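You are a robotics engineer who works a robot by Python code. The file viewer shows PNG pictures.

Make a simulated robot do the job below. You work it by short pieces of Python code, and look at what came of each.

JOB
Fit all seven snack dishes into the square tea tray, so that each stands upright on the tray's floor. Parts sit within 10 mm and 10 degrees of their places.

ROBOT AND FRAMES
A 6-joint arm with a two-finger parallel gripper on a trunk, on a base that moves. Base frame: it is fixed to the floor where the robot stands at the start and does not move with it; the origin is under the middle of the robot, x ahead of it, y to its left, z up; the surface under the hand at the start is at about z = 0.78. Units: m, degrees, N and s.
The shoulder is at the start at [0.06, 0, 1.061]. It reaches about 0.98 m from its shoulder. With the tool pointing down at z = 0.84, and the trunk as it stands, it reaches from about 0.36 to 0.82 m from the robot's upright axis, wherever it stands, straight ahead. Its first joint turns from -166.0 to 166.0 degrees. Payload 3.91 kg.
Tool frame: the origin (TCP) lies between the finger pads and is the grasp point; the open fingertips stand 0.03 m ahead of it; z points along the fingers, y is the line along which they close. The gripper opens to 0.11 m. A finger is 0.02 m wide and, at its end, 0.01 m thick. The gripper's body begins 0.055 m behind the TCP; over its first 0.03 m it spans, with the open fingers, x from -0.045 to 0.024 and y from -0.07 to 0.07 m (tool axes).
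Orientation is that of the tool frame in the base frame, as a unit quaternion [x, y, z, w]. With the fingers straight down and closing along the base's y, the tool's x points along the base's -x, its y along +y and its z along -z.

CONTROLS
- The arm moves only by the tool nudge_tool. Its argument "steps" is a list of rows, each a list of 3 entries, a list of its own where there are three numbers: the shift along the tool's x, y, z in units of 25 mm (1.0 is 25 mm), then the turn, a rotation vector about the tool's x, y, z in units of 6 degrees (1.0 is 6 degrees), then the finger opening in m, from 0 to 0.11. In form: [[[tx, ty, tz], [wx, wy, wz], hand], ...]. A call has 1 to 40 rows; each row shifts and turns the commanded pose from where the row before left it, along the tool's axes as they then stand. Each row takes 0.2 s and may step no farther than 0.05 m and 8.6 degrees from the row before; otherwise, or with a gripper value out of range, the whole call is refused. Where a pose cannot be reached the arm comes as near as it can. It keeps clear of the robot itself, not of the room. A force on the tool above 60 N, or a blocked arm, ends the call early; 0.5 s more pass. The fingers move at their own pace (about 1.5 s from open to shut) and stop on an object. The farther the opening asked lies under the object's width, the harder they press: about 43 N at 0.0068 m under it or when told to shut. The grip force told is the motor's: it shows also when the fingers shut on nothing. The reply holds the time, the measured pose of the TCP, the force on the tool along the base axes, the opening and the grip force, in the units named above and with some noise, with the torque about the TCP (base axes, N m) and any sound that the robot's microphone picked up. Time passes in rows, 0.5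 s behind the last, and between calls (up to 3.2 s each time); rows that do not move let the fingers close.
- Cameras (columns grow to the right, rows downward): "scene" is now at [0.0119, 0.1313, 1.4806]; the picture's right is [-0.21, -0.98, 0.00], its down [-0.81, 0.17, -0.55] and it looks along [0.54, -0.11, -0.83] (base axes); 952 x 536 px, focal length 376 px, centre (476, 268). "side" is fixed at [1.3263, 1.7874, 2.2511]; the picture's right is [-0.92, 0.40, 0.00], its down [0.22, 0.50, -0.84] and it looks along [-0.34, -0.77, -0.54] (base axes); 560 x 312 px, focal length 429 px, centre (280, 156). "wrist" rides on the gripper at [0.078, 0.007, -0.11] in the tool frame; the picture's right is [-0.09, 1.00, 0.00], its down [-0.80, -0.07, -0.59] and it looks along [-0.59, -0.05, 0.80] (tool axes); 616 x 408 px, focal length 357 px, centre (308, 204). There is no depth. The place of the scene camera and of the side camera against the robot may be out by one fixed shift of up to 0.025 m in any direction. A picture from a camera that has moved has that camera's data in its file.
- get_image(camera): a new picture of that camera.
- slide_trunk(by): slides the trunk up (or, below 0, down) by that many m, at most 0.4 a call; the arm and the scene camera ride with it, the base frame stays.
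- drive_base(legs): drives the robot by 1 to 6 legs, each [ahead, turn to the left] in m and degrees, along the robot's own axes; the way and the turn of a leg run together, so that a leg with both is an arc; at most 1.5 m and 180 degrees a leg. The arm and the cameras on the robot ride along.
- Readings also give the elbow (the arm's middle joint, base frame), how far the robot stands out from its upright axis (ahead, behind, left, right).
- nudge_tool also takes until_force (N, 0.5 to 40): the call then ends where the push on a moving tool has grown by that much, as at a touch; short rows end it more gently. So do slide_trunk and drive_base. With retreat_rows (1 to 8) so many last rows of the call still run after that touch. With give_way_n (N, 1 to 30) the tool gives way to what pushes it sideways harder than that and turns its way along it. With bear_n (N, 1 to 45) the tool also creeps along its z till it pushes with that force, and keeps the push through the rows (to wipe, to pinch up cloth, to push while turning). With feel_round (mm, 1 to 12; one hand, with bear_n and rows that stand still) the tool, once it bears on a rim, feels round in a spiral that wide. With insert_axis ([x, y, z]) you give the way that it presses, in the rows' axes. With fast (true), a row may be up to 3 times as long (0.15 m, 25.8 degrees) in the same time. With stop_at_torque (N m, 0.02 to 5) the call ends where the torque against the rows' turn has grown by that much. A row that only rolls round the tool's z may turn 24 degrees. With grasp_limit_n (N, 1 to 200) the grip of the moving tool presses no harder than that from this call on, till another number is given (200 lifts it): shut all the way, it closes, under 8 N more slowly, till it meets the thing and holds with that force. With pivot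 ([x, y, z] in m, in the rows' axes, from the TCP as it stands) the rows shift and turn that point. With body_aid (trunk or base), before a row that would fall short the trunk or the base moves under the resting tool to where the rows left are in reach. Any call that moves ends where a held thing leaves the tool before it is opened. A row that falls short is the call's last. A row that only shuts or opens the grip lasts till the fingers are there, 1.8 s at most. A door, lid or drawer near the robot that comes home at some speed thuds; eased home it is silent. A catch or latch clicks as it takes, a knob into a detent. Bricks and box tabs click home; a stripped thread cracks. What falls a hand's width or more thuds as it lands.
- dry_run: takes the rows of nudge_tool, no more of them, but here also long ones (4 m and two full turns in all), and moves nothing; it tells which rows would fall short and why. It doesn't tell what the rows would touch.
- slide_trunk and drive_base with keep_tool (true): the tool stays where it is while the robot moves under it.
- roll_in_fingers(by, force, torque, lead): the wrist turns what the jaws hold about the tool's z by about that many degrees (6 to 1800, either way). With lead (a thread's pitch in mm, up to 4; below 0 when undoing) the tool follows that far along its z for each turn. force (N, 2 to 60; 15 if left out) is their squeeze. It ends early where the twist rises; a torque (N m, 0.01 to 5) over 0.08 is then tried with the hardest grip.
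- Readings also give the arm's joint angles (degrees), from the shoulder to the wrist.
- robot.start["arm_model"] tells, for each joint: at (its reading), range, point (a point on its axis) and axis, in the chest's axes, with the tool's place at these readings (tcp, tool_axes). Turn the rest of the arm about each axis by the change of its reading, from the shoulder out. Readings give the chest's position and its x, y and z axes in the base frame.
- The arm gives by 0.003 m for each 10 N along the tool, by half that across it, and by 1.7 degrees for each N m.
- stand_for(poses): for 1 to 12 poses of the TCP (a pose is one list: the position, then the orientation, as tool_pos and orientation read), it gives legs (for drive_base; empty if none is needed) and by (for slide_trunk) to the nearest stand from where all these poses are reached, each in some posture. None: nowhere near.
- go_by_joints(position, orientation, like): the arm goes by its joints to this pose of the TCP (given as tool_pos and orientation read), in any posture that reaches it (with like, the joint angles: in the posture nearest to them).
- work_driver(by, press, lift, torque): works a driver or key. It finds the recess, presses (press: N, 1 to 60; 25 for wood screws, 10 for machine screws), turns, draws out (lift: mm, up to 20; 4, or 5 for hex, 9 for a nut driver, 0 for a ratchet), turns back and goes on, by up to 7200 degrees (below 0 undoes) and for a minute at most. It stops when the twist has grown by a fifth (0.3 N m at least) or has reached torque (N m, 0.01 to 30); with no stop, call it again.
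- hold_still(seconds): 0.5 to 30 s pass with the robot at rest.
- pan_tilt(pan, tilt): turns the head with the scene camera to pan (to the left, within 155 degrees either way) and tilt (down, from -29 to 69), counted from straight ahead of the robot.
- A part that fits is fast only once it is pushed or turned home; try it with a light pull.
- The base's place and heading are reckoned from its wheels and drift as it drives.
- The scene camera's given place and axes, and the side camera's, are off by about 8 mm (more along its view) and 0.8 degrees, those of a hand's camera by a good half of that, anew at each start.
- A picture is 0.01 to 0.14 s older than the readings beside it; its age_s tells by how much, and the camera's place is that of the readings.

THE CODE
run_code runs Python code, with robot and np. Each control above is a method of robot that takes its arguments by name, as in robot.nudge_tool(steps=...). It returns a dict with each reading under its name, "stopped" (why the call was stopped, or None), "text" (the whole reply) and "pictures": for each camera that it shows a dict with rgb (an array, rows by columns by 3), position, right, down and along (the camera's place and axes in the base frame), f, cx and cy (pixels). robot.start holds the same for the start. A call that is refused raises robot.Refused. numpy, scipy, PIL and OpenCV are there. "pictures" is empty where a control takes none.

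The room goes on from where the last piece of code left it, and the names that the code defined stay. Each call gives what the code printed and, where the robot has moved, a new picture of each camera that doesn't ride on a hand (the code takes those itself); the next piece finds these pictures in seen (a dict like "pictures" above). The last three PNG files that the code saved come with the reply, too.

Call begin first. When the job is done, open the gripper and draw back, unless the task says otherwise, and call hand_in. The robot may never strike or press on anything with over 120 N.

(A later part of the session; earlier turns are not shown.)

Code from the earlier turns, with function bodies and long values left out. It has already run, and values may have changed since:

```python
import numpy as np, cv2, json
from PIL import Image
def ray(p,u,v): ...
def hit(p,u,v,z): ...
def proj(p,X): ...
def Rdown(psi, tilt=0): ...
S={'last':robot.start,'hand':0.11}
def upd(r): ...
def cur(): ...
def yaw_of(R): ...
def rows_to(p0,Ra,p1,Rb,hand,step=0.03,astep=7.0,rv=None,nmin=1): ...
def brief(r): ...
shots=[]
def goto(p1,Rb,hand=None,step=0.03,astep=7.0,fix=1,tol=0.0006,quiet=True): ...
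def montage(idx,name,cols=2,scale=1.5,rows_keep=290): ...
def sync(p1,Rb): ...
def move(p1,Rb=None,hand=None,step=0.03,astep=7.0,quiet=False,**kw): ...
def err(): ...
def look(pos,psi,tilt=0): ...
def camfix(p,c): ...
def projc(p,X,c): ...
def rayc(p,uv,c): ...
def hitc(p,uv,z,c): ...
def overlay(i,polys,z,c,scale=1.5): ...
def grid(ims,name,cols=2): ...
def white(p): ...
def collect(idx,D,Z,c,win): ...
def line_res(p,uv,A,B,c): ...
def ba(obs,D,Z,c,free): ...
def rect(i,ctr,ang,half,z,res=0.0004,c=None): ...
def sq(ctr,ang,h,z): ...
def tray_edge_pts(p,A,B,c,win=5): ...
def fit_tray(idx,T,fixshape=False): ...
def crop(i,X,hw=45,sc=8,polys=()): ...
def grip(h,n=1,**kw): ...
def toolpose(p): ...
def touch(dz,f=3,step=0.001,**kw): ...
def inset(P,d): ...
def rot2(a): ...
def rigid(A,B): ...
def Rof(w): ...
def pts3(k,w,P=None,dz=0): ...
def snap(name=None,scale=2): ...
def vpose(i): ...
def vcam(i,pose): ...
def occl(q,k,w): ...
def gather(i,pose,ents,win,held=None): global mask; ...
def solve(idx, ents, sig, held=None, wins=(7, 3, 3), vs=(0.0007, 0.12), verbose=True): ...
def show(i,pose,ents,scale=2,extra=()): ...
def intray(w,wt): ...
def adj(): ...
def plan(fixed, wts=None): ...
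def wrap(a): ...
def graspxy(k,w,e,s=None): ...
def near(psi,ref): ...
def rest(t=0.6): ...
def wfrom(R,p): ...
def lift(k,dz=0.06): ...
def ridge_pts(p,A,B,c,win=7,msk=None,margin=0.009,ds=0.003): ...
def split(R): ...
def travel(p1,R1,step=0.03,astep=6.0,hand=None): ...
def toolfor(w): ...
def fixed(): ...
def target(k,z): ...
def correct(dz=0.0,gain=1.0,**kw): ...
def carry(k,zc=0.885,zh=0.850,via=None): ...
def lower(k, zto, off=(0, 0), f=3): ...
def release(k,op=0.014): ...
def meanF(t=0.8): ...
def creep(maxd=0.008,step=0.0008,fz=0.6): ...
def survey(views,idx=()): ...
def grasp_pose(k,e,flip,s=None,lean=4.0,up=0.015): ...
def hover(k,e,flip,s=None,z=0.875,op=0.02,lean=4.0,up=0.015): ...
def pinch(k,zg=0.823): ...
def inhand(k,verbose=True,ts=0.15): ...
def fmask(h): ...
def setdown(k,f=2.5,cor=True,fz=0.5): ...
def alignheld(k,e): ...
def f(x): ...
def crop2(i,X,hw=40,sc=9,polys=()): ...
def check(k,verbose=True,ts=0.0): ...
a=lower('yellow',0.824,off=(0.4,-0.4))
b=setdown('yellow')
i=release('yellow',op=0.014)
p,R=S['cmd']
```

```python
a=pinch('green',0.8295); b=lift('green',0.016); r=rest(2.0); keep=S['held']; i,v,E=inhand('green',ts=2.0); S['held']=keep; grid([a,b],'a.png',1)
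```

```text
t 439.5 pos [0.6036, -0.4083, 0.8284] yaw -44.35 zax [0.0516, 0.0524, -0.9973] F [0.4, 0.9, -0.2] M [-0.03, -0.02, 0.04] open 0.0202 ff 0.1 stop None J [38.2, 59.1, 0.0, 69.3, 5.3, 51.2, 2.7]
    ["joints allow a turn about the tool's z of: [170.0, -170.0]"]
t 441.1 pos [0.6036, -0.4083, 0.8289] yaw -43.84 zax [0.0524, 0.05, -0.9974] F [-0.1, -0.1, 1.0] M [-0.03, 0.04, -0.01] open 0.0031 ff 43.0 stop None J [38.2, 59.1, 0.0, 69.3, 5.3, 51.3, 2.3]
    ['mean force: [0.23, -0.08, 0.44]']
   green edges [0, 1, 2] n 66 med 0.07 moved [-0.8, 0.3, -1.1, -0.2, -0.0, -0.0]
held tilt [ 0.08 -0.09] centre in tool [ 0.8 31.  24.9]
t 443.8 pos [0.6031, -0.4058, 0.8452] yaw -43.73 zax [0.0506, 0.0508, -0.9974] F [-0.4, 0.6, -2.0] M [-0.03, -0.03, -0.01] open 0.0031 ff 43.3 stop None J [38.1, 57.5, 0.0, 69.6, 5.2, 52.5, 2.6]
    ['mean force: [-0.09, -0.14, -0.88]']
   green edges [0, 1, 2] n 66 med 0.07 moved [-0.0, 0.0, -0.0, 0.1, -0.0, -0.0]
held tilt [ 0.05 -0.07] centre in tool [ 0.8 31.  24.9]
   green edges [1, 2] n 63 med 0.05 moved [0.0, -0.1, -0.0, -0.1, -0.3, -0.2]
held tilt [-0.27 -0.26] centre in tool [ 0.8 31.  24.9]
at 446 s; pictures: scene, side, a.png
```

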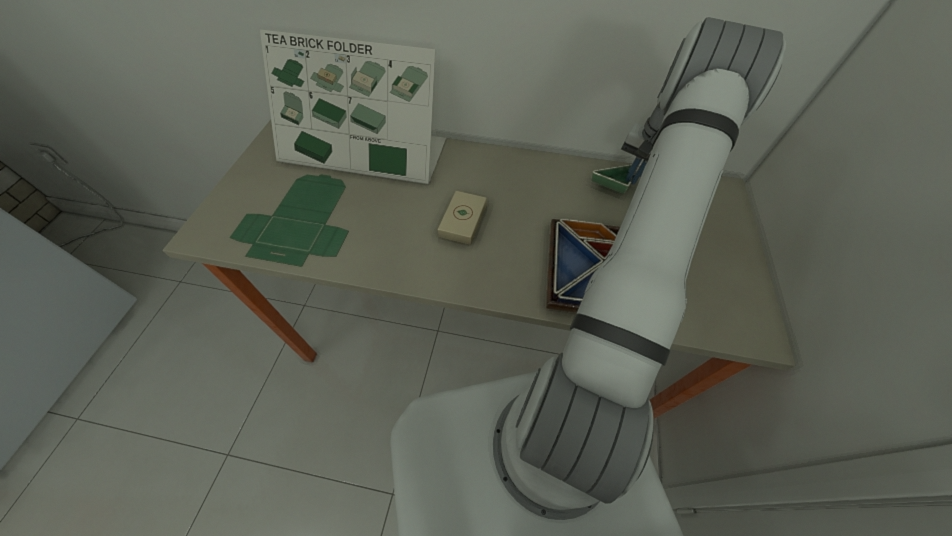

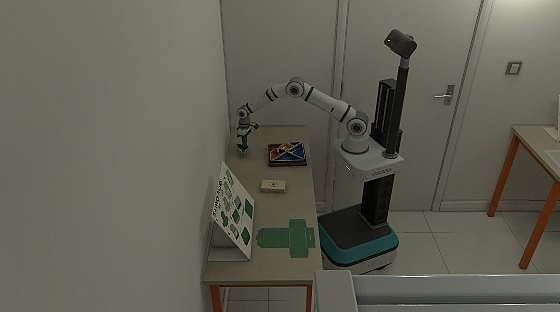

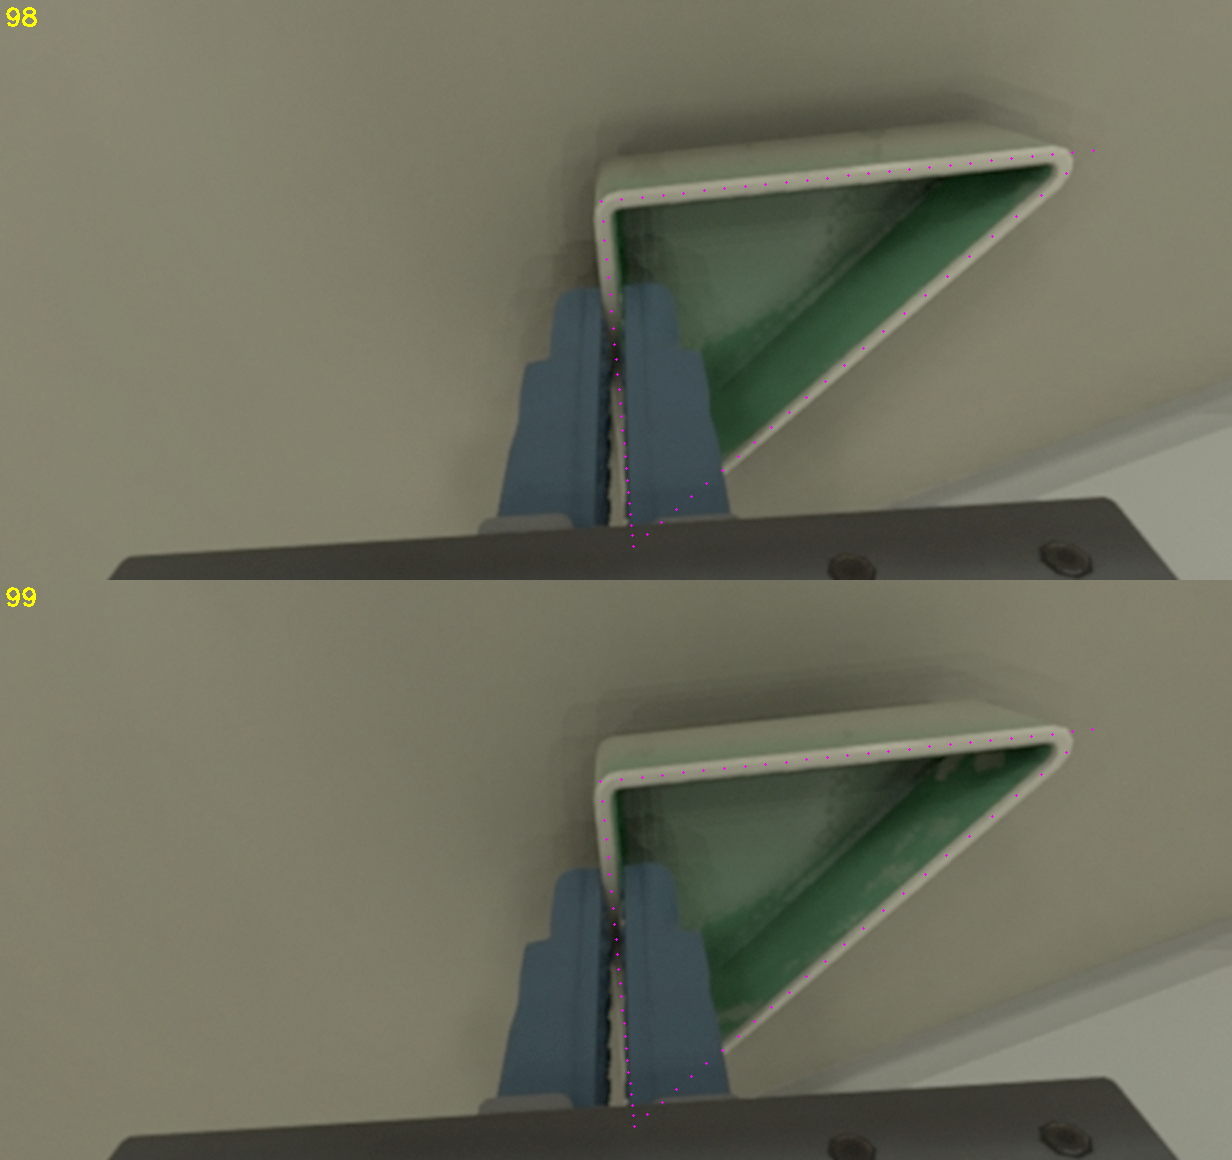

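```python
alignheld('green',0); S['heldP']=S['held']; WTS={}
a=carry('green',zc=0.885,zh=0.853,via=(0.53,-0.37,-25)); grid([a],'a.png',1)
```

```text
edge angle in tool 0.17
t 456.3 pos [0.4591, -0.3441, 0.8767] yaw 69.13 zax [-0.0658, 0.0251, -0.9975] F [-0.4, 0.1, -1.2] M [-0.05, -0.05, -0.01] open 0.0031 ff 42.5 stop None J [40.3, 39.0, 0.0, 102.6, -2.2, 42.1, -107.8]
    ['mean force: [0.03, 0.28, -1.02]']
([0.6, -0.1, 1.0], [0.07, -0.01, -0.05])
   green edges [0, 2] n 33 med 0.09 moved [-0.4, 0.2, 0.0, -0.2, 0.0, 0.0]
   blueA edges [0, 2] n 31 med 0.32 moved [0.0, 0.0, 0.0, 0.0, 0.0, 0.0]
   blueB edges [0, 2] n 15 med 0.14 moved [0.0, 0.0, 0.0, 0.0, 0.0, 0.0]
   orange edges [1] n 6 med 0.24 moved [0.0, 0.0, 0.0, 0.0, 0.0, 0.0]
   redB edges [1, 2] n 26 med 0.34 moved [0.0, 0.0, 0.0, 0.0, 0.0, 0.0]
   redA edges [0, 1, 2] n 34 med 0.08 moved [0.0, 0.0, 0.0, 0.0, 0.0, 0.0]
   yellow edges [0, 1, 3] n 45 med 0.18 moved [0.0, 0.0, 0.0, 0.0, 0.0, 0.0]
held: seen minus kept [-0.04  0.01 -0.08 -0.17]
rim z 0.8537 to target mm/deg [0.42, -0.13, 0.09] tilt [-0.18  0.17] true-cmd [-0.4  0.1  0.7]
   gaps {'wall0': 3.3, 'yellow': 2.8, 'orange': 3.1, 'wall2': 2.9}
at 456 s; pictures: scene, side, a.png
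```

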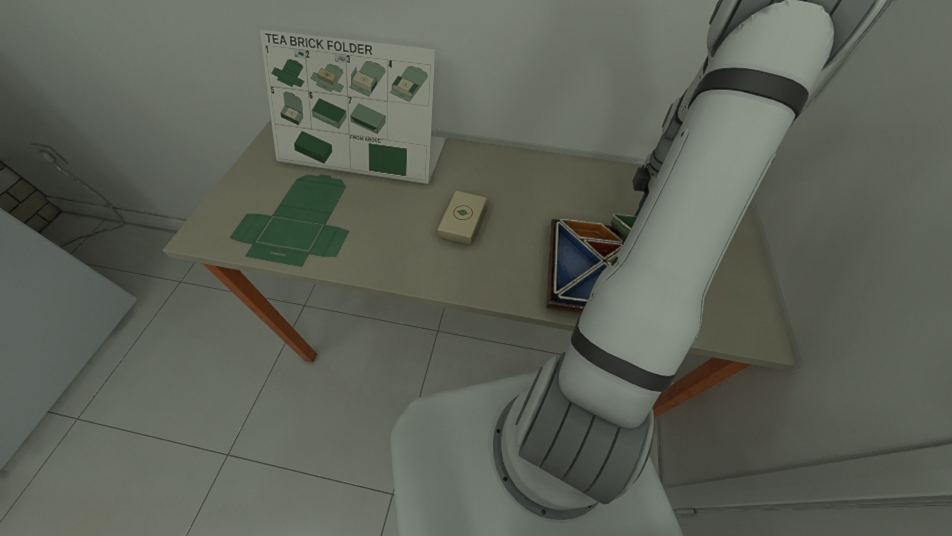

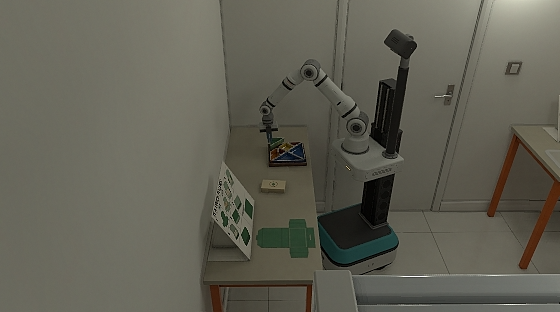

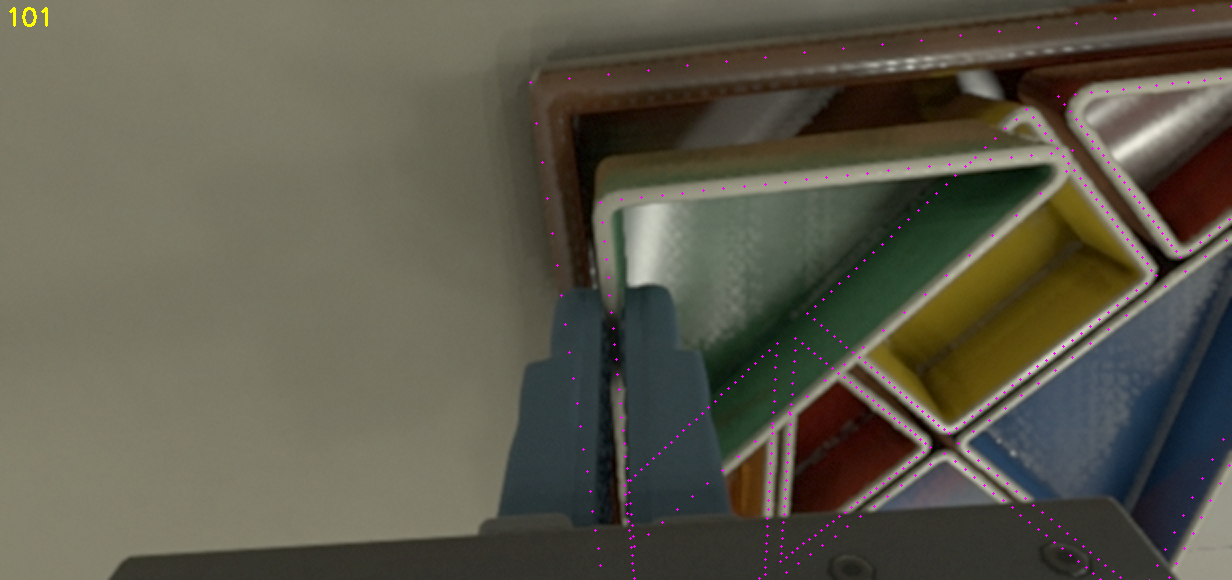

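```python
a=lower('green',0.825)
assert abs(S['w'][2]-0.825)<0.002
b=setdown('green'); grid([a,b],'a.png',1)
```

```text
t 460.0 pos [0.4578, -0.3437, 0.8469] yaw 69.13 zax [-0.0658, 0.0251, -0.9975] F [0.7, -0.7, -1.2] M [-0.03, -0.04, 0.03] open 0.0031 ff 43.0 stop None J [40.3, 42.0, 0.0, 102.9, -2.3, 38.9, -107.6]
    ["joints allow a turn about the tool's z of: [280.0, -60.0]"]
mean ['mean force: [-0.05, 0.13, -1.03]'] [0.01, -0.04, 0.01]
   green edges [0, 1, 2] n 40 med 0.14 moved [-0.6, -0.2, 1.0, -0.1, 0.0, 0.0]
   orange edges [1] n 12 med 0.06 moved [0.0, 0.0, 0.0, 0.0, 0.0, 0.0]
   redB edges [1, 2] n 15 med 0.49 moved [0.0, 0.0, 0.0, 0.0, 0.0, 0.0]
   redA edges [0, 1] n 29 med 0.16 moved [0.0, 0.0, 0.0, 0.0, 0.0, 0.0]
   yellow edges [0, 1, 3] n 45 med 0.17 moved [0.0, 0.0, 0.0, 0.0, 0.0, 0.0]
held: seen minus kept [-0.13 -0.23  0.58 -0.15]
rim z 0.8246 to target mm/deg [1.11, -0.08, -0.09] tilt [-0.09  0.12] true-cmd [-1.5  0.2  0.3]
   gaps {'wall0': 4.0, 'yellow': 2.5, 'orange': 2.8, 'wall2': 2.5}
before [ 0.13 -0.23 -1.  ] [-0.02, -0.06, 0.01]
t 464.5 pos [0.4597, -0.3431, 0.839] yaw 69.13 zax [-0.0658, 0.0251, -0.9975] F [0.8, 0.3, -0.7] M [0.05, -0.03, 0.01] open 0.0031 ff 43.2 stop stopped in row 11: the force on the tool changed by as much as was asked; the commanded pose now lies on the row's line, as far along as the tool got J [40.2, 43.1, 0.0, 102.3, -2.3, 38.5, -107.5]
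    ["joints allow a turn about the tool's z of: [280.0, -60.0]", "stopped in row 11: the force on the tool changed by as much as was asked; the commanded pose now lies on the row's line, as far along as the tool got"]
after touch [-0.25  0.5  -0.1 ] [0.04, -0.05, 0.01]
  cmd z 0.8384 read 0.839 F [-0.23  0.12 -0.22] M [0.04, -0.03, -0.02]
  cmd z 0.8378 read 0.8389 F [-0.61  0.24  3.03] M [0.1, -0.01, 0.02]
   green edges [0, 1, 2] n 36 med 0.12 moved [-0.0, 0.4, 0.5, -0.3, 0.0, 0.0]
   orange edges [1, 2] n 12 med 1.14 moved [0.0, 0.0, 0.0, 0.0, 0.0, 0.0]
   redB edges [2] n 3 med 0.58 moved [0.0, 0.0, 0.0, 0.0, 0.0, 0.0]
   redA edges [0, 1] n 24 med 0.25 moved [0.0, 0.0, 0.0, 0.0, 0.0, 0.0]
   yellow edges [1, 2, 3] n 50 med 0.23 moved [0.0, 0.0, 0.0, 0.0, 0.0, 0.0]
held: seen minus kept [ 0.05  0.12 -0.46 -0.19]
rim z 0.8167 to target mm/deg [-0.95, -0.53, 0.09] tilt [0.01 0.17] true-cmd [-0.5  0.7  1.5]
   gaps {'wall0': 2.2, 'yellow': 3.0, 'orange': 3.3, 'wall2': 3.7}
at 467 s; pictures: scene, side, a.png
```

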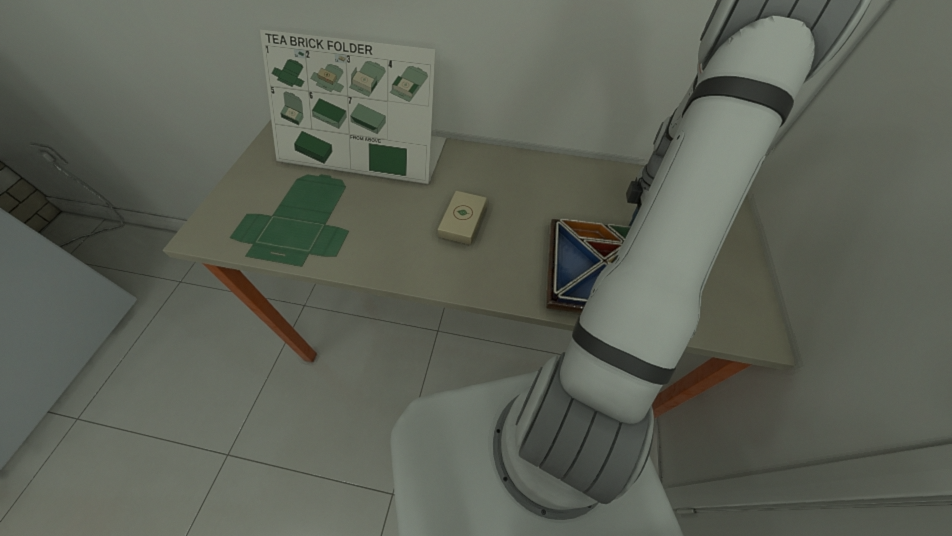

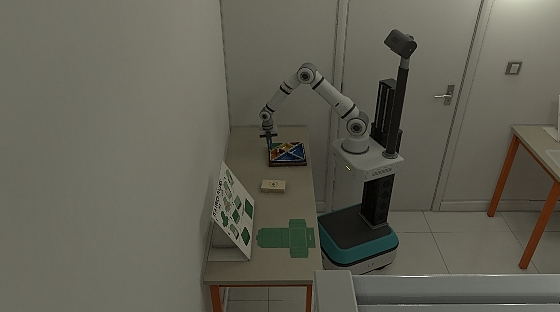

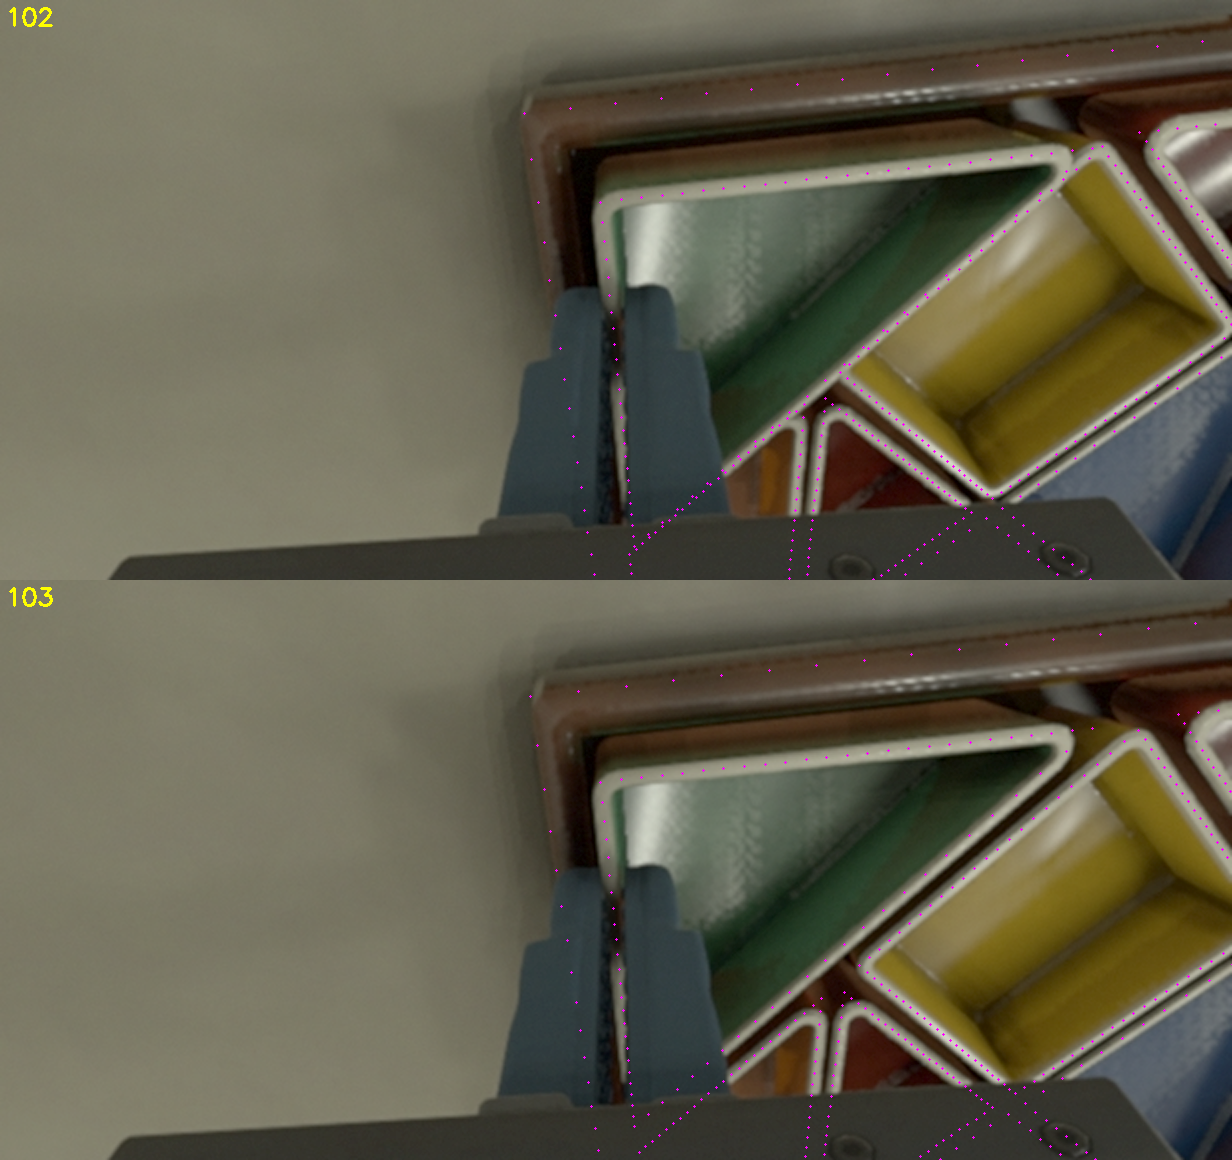

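```python
p,R=S['cmd']; move(p+[0,0,0.0006],quiet=True); print(meanF()[0])
S['w'][2]=0.8176
i=release('green',op=0.012)
p,R=S['cmd']; travel([p[0],p[1],0.95],R)
idx,E,V=survey([(0.03,-0.02,0.98,70),(-0.02,0.0,1.0,-20),(0.0,0.03,1.0,-110)],[i])
```

```text
[-0.42 -0.35  0.71]
t 469.7 pos [0.459, -0.3438, 0.8399] yaw 69.12 zax [-0.0653, 0.0278, -0.9975] F [0.9, -0.5, 0.4] M [-0.01, 0.03, -0.01] open 0.0125 ff 0.1 stop None J [40.2, 43.1, 0.0, 102.4, -2.2, 38.4, -107.6]
    ['mean force: [0.45, -0.03, 0.05]']
t 472.7 pos [0.4608, -0.3448, 0.8894] yaw 69.12 zax [-0.0653, 0.0278, -0.9975] F [0.7, 0.1, -0.2] M [-0.01, -0.03, -0.01] open 0.0125 ff 0.1 stop None J [40.2, 37.9, 0.0, 102.2, -2.0, 43.8, -107.9]
    ['mean force: [0.07, 0.26, -0.13]']
   blueA edges [0, 1, 2] n 372 med 0.05 moved [-0.0, 0.1, 0.3, 0.1, -0.0, -0.2]
   blueB edges [0, 1, 2] n 392 med 0.06 moved [0.2, 0.2, 0.3, -0.1, -0.1, -0.2]
   orange edges [0, 1, 2, 3] n 316 med 0.07 moved [0.1, 0.1, 0.7, 0.0, 0.1, 0.3]
   redB edges [0, 1, 2] n 160 med 0.09 moved [0.3, -0.1, 0.2, -0.0, 0.3, -0.2]
   redA edges [0, 1, 2] n 266 med 0.13 moved [0.1, 0.0, 0.6, -0.1, -0.4, 0.1]
   yellow edges [0, 1, 2, 3] n 301 med 0.08 moved [0.3, 0.1, 0.2, 0.0, -0.1, 0.0]
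   green edges [0, 1, 2] n 377 med 0.08 moved [0.2, -0.5, 0.7, -0.1, 0.2, 0.0]
blueA off nominal mm [-1.4  1.4] yaw 0.29 z 0.8179 tilt [-0.14 -0.33]
blueB off nominal mm [-1.3  1.8] yaw 0.02 z 0.8180 tilt [-0.11  0.1 ]
orange off nominal mm [0.8 2.6] yaw 0.04 z 0.8184 tilt [0.27 0.64]
redB off nominal mm [-2.  -0.7] yaw 0.11 z 0.8181 tilt [ 0.63 -0.07]
redA off nominal mm [0.4 1.8] yaw 0.02 z 0.8182 tilt [-0.14  0.41]
yellow off nominal mm [-0.8  0.5] yaw -0.19 z 0.8183 tilt [ 0.1 -0. ]
green off nominal mm [ 1.6 -0. ] yaw -0.17 z 0.8183 tilt [0.23 0.04]
tray [  0.3873  -0.2432   0.8014 -20.8223   0.       0.    ]
{('blueA', 'blueB'): 1.7, ('blueA', 'wall1'): 1.4, ('blueA', 'yellow'): 2.4, ('blueA', 'redB'): 2.3, ('blueB', 'redA'): 2.8, ('blueB', 'orange'): 2.5, ('blueB', 'wall1'): 1.6, ('green', 'wall0'): 1.6, ('green', 'yellow'): 3.5, ('green', 'orange'): 4.0, ('green', 'wall2'): 3.3, ('yellow', 'redB'): 3.1, ('yellow', 'redA'): 3.3, ('redA', 'orange'): 1.9, ('redB', 'wall1'): 2.6, ('orange', 'wall3'): 2.6}
at 488 s; pictures: scene, side, m.png
```

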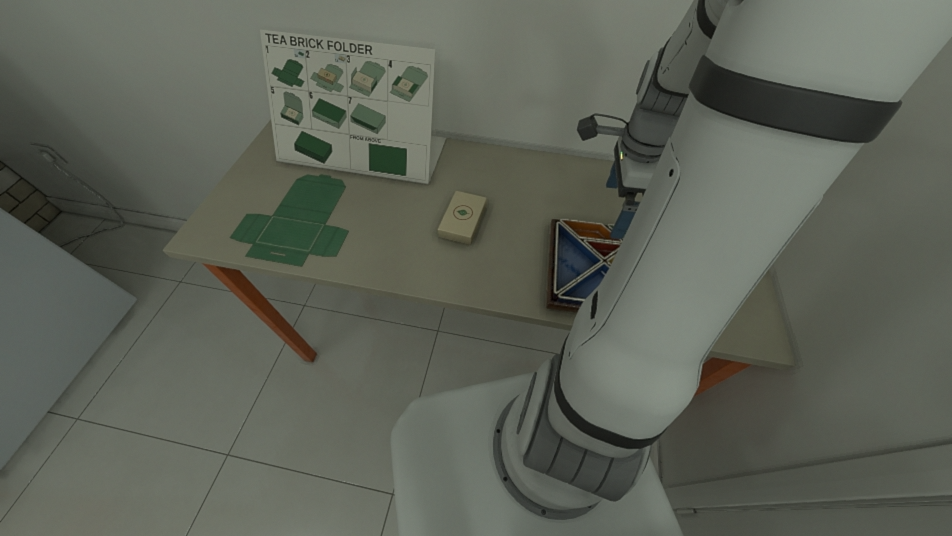

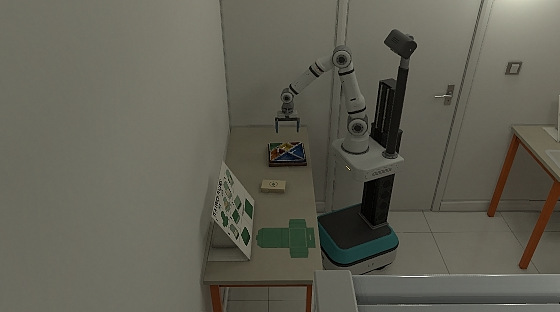

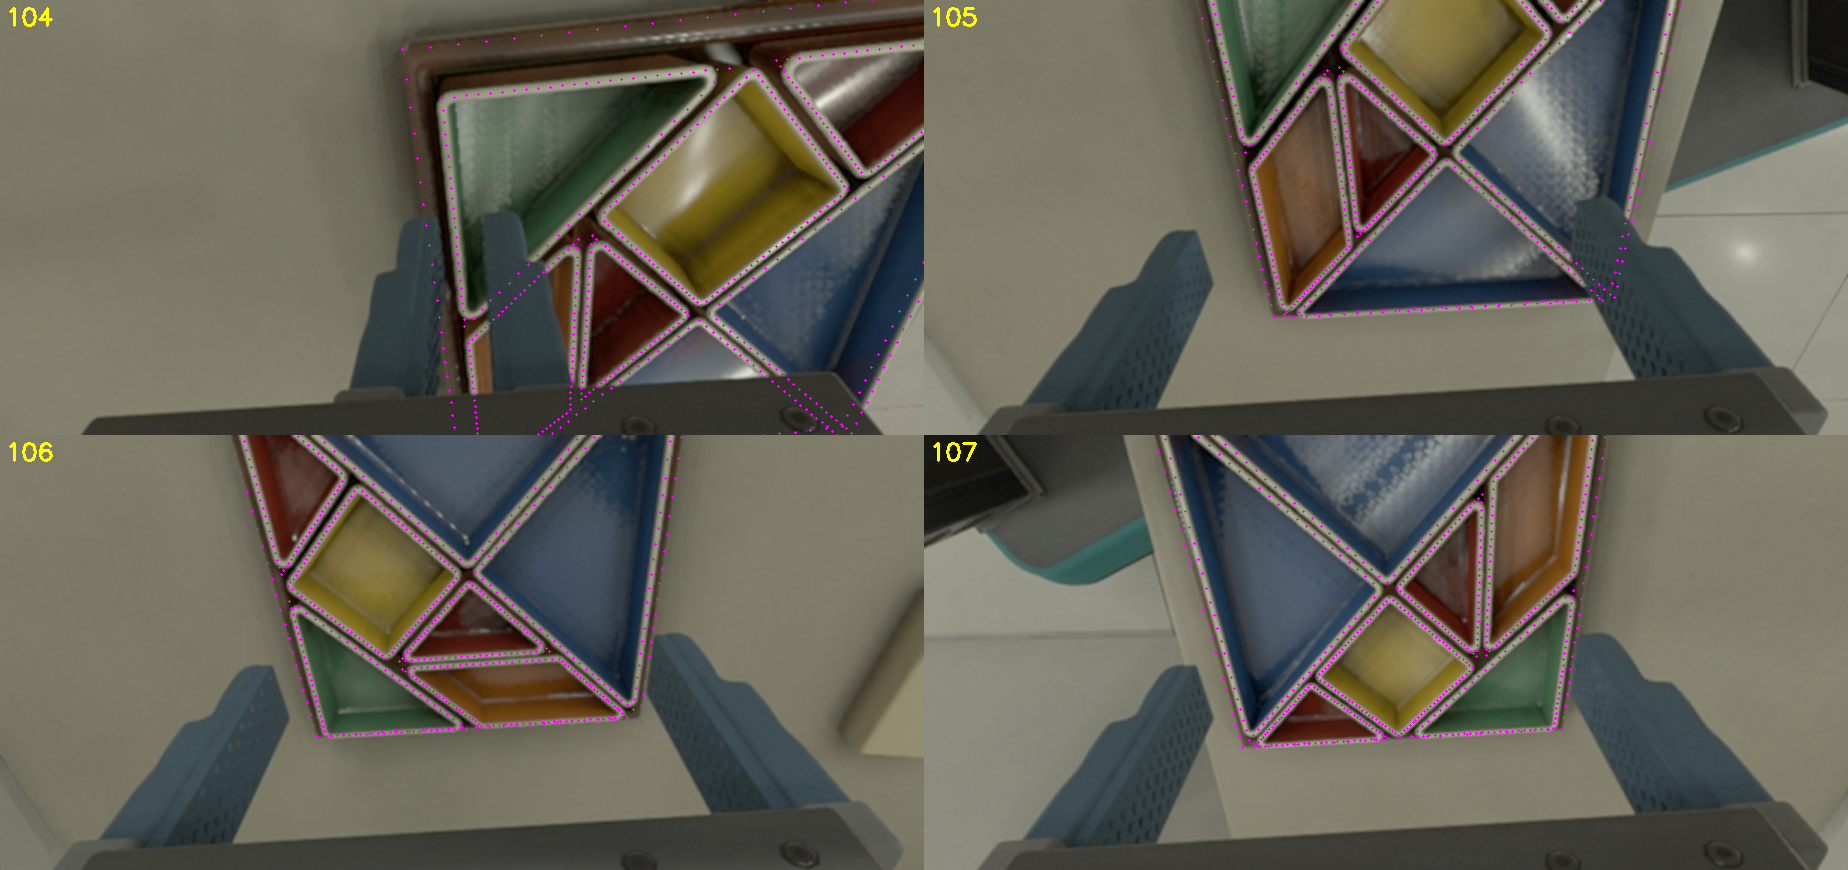

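```python
p,R=S['cmd']; travel([p[0],p[1],1.06],R,hand=0.11)
r=travel([0.40,0.20,1.08],10); r=rest(2.0); brief(r)
g=robot.get_image(camera='scene'); s=g['pictures']['scene']['rgb']
im=cv2.resize(s[195:340,520:690],None,fx=6,fy=6,interpolation=cv2.INTER_CUBIC); Image.fromarray((255*(im/255.)**0.7).astype(np.uint8)).save('final.png')
```

```text
t 497.2 pos [0.4004, 0.2005, 1.0809] yaw 9.98 zax [-0.002, -0.0002, -1.0] F [0.0, -0.7, -0.2] M [0.01, 0.0, 0.01] open 0.1101 ff 0.1 stop None J [-30.4, 4.1, 0.0, 119.4, 0.0, 56.6, 20.4]
    ['mean force: [-0.02, 0.03, -0.03]']
at 497 s; pictures: scene, side, final.png
```

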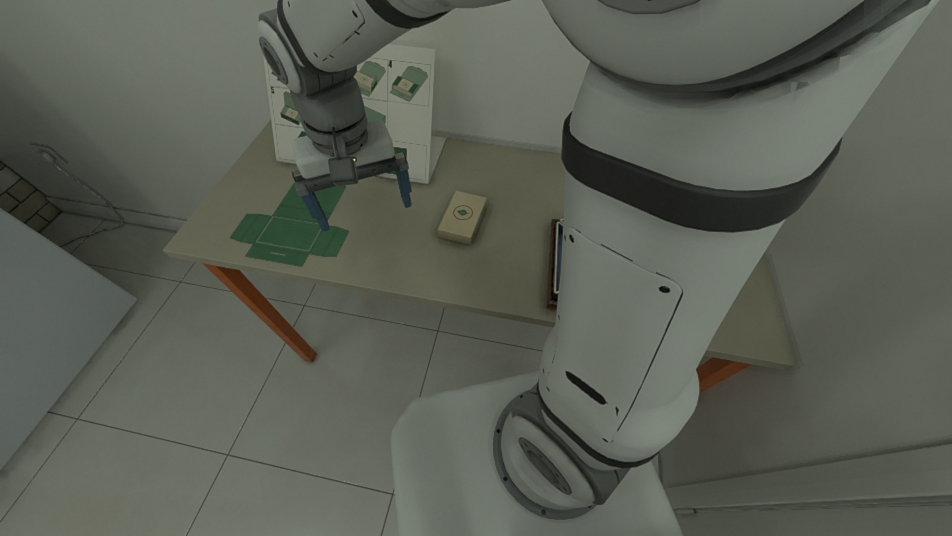

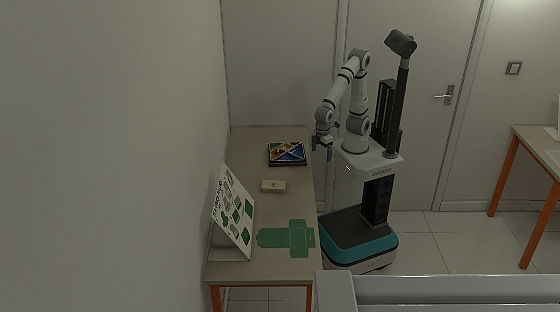

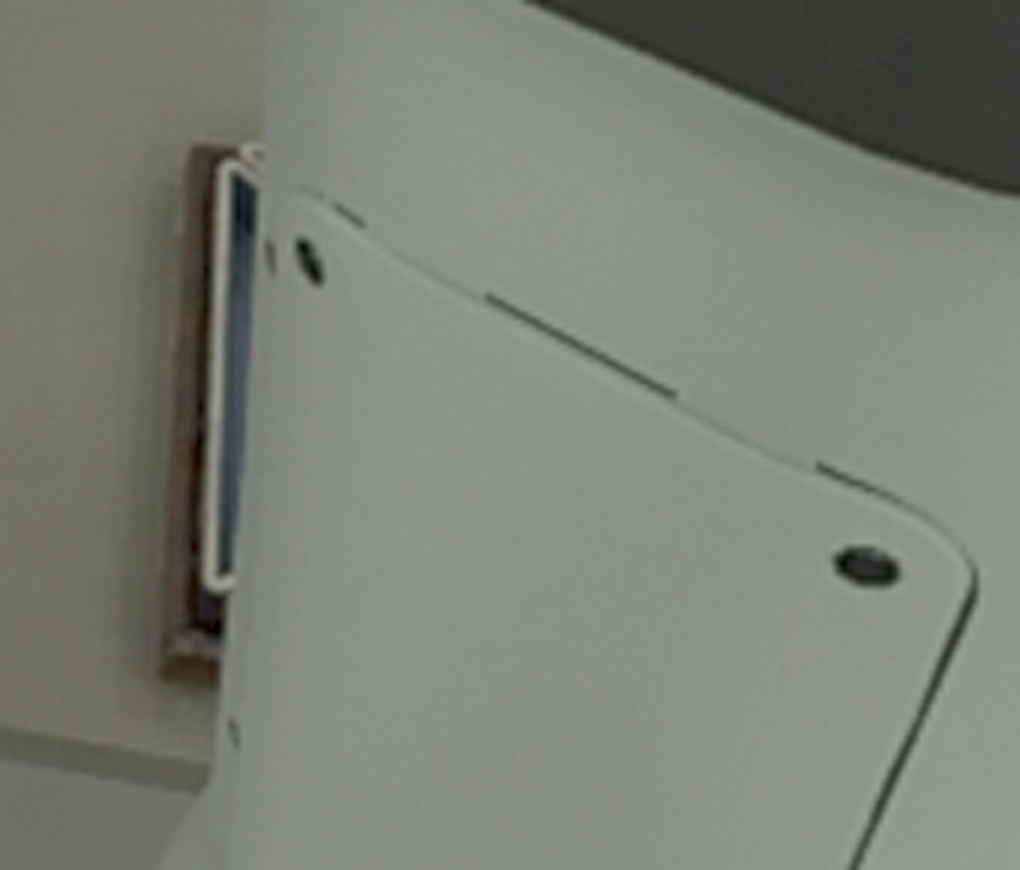

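```python
travel([0.42,-0.08,1.08],-10); travel([0.30,-0.21,1.08],-21); rest(1.0); i=snap()
im=cv2.resize(shots[i]['rgb'][:290],None,fx=2,fy=2,interpolation=cv2.INTER_CUBIC); Image.fromarray((255*(im/255.)**0.75).astype(np.uint8)).save('final.png')
r=travel([0.229,-0.407,1.064],0); r=rest(1.0); brief(r)
```

```text
t 507.5 pos [0.2308, -0.4062, 1.0643] yaw 0.11 zax [0.002, -0.002, -1.0] F [-0.6, -0.3, 0.2] M [0.03, -0.01, 0.01] open 0.1101 ff 0.1 stop None J [67.4, 11.0, 0.0, 113.3, 0.2, 55.7, -67.5]
    ['mean force: [-0.08, 0.12, 0.1]']
at 507 s; pictures: scene, side, final.png
```

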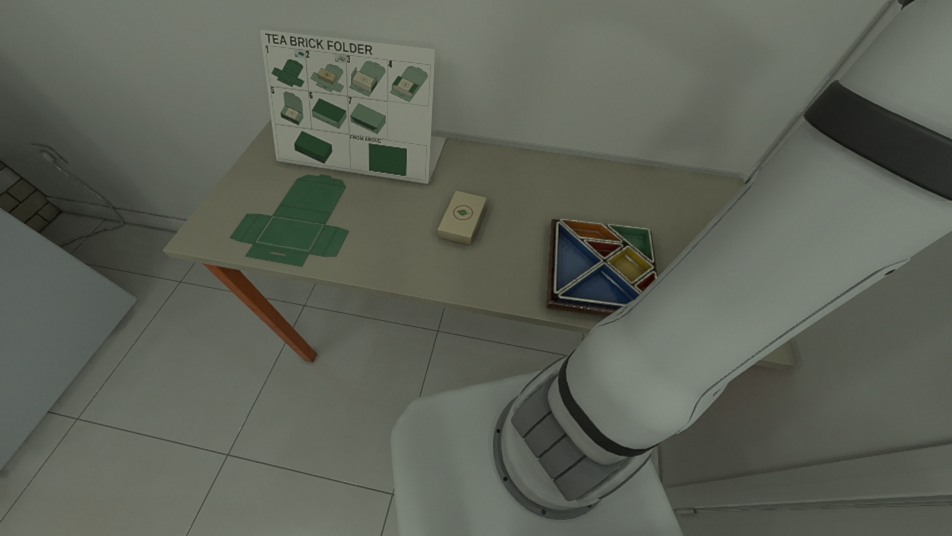

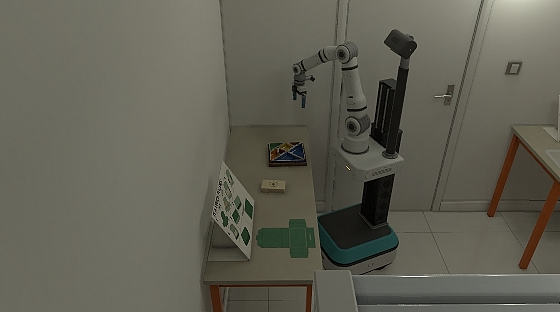

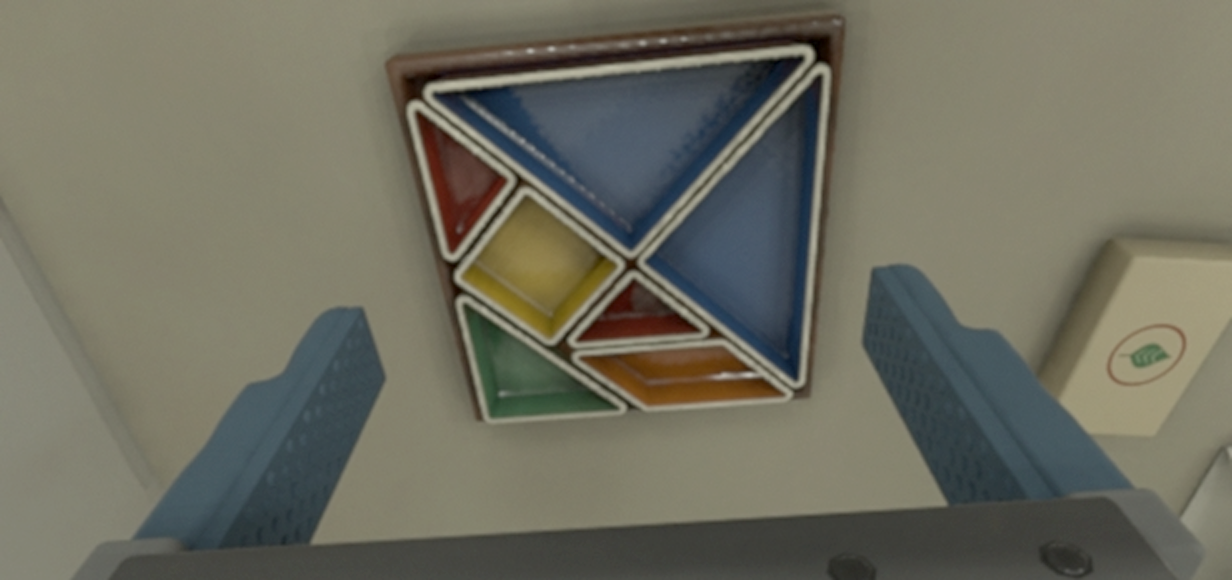

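Request:
hand_in()

```text
Handed in.
```

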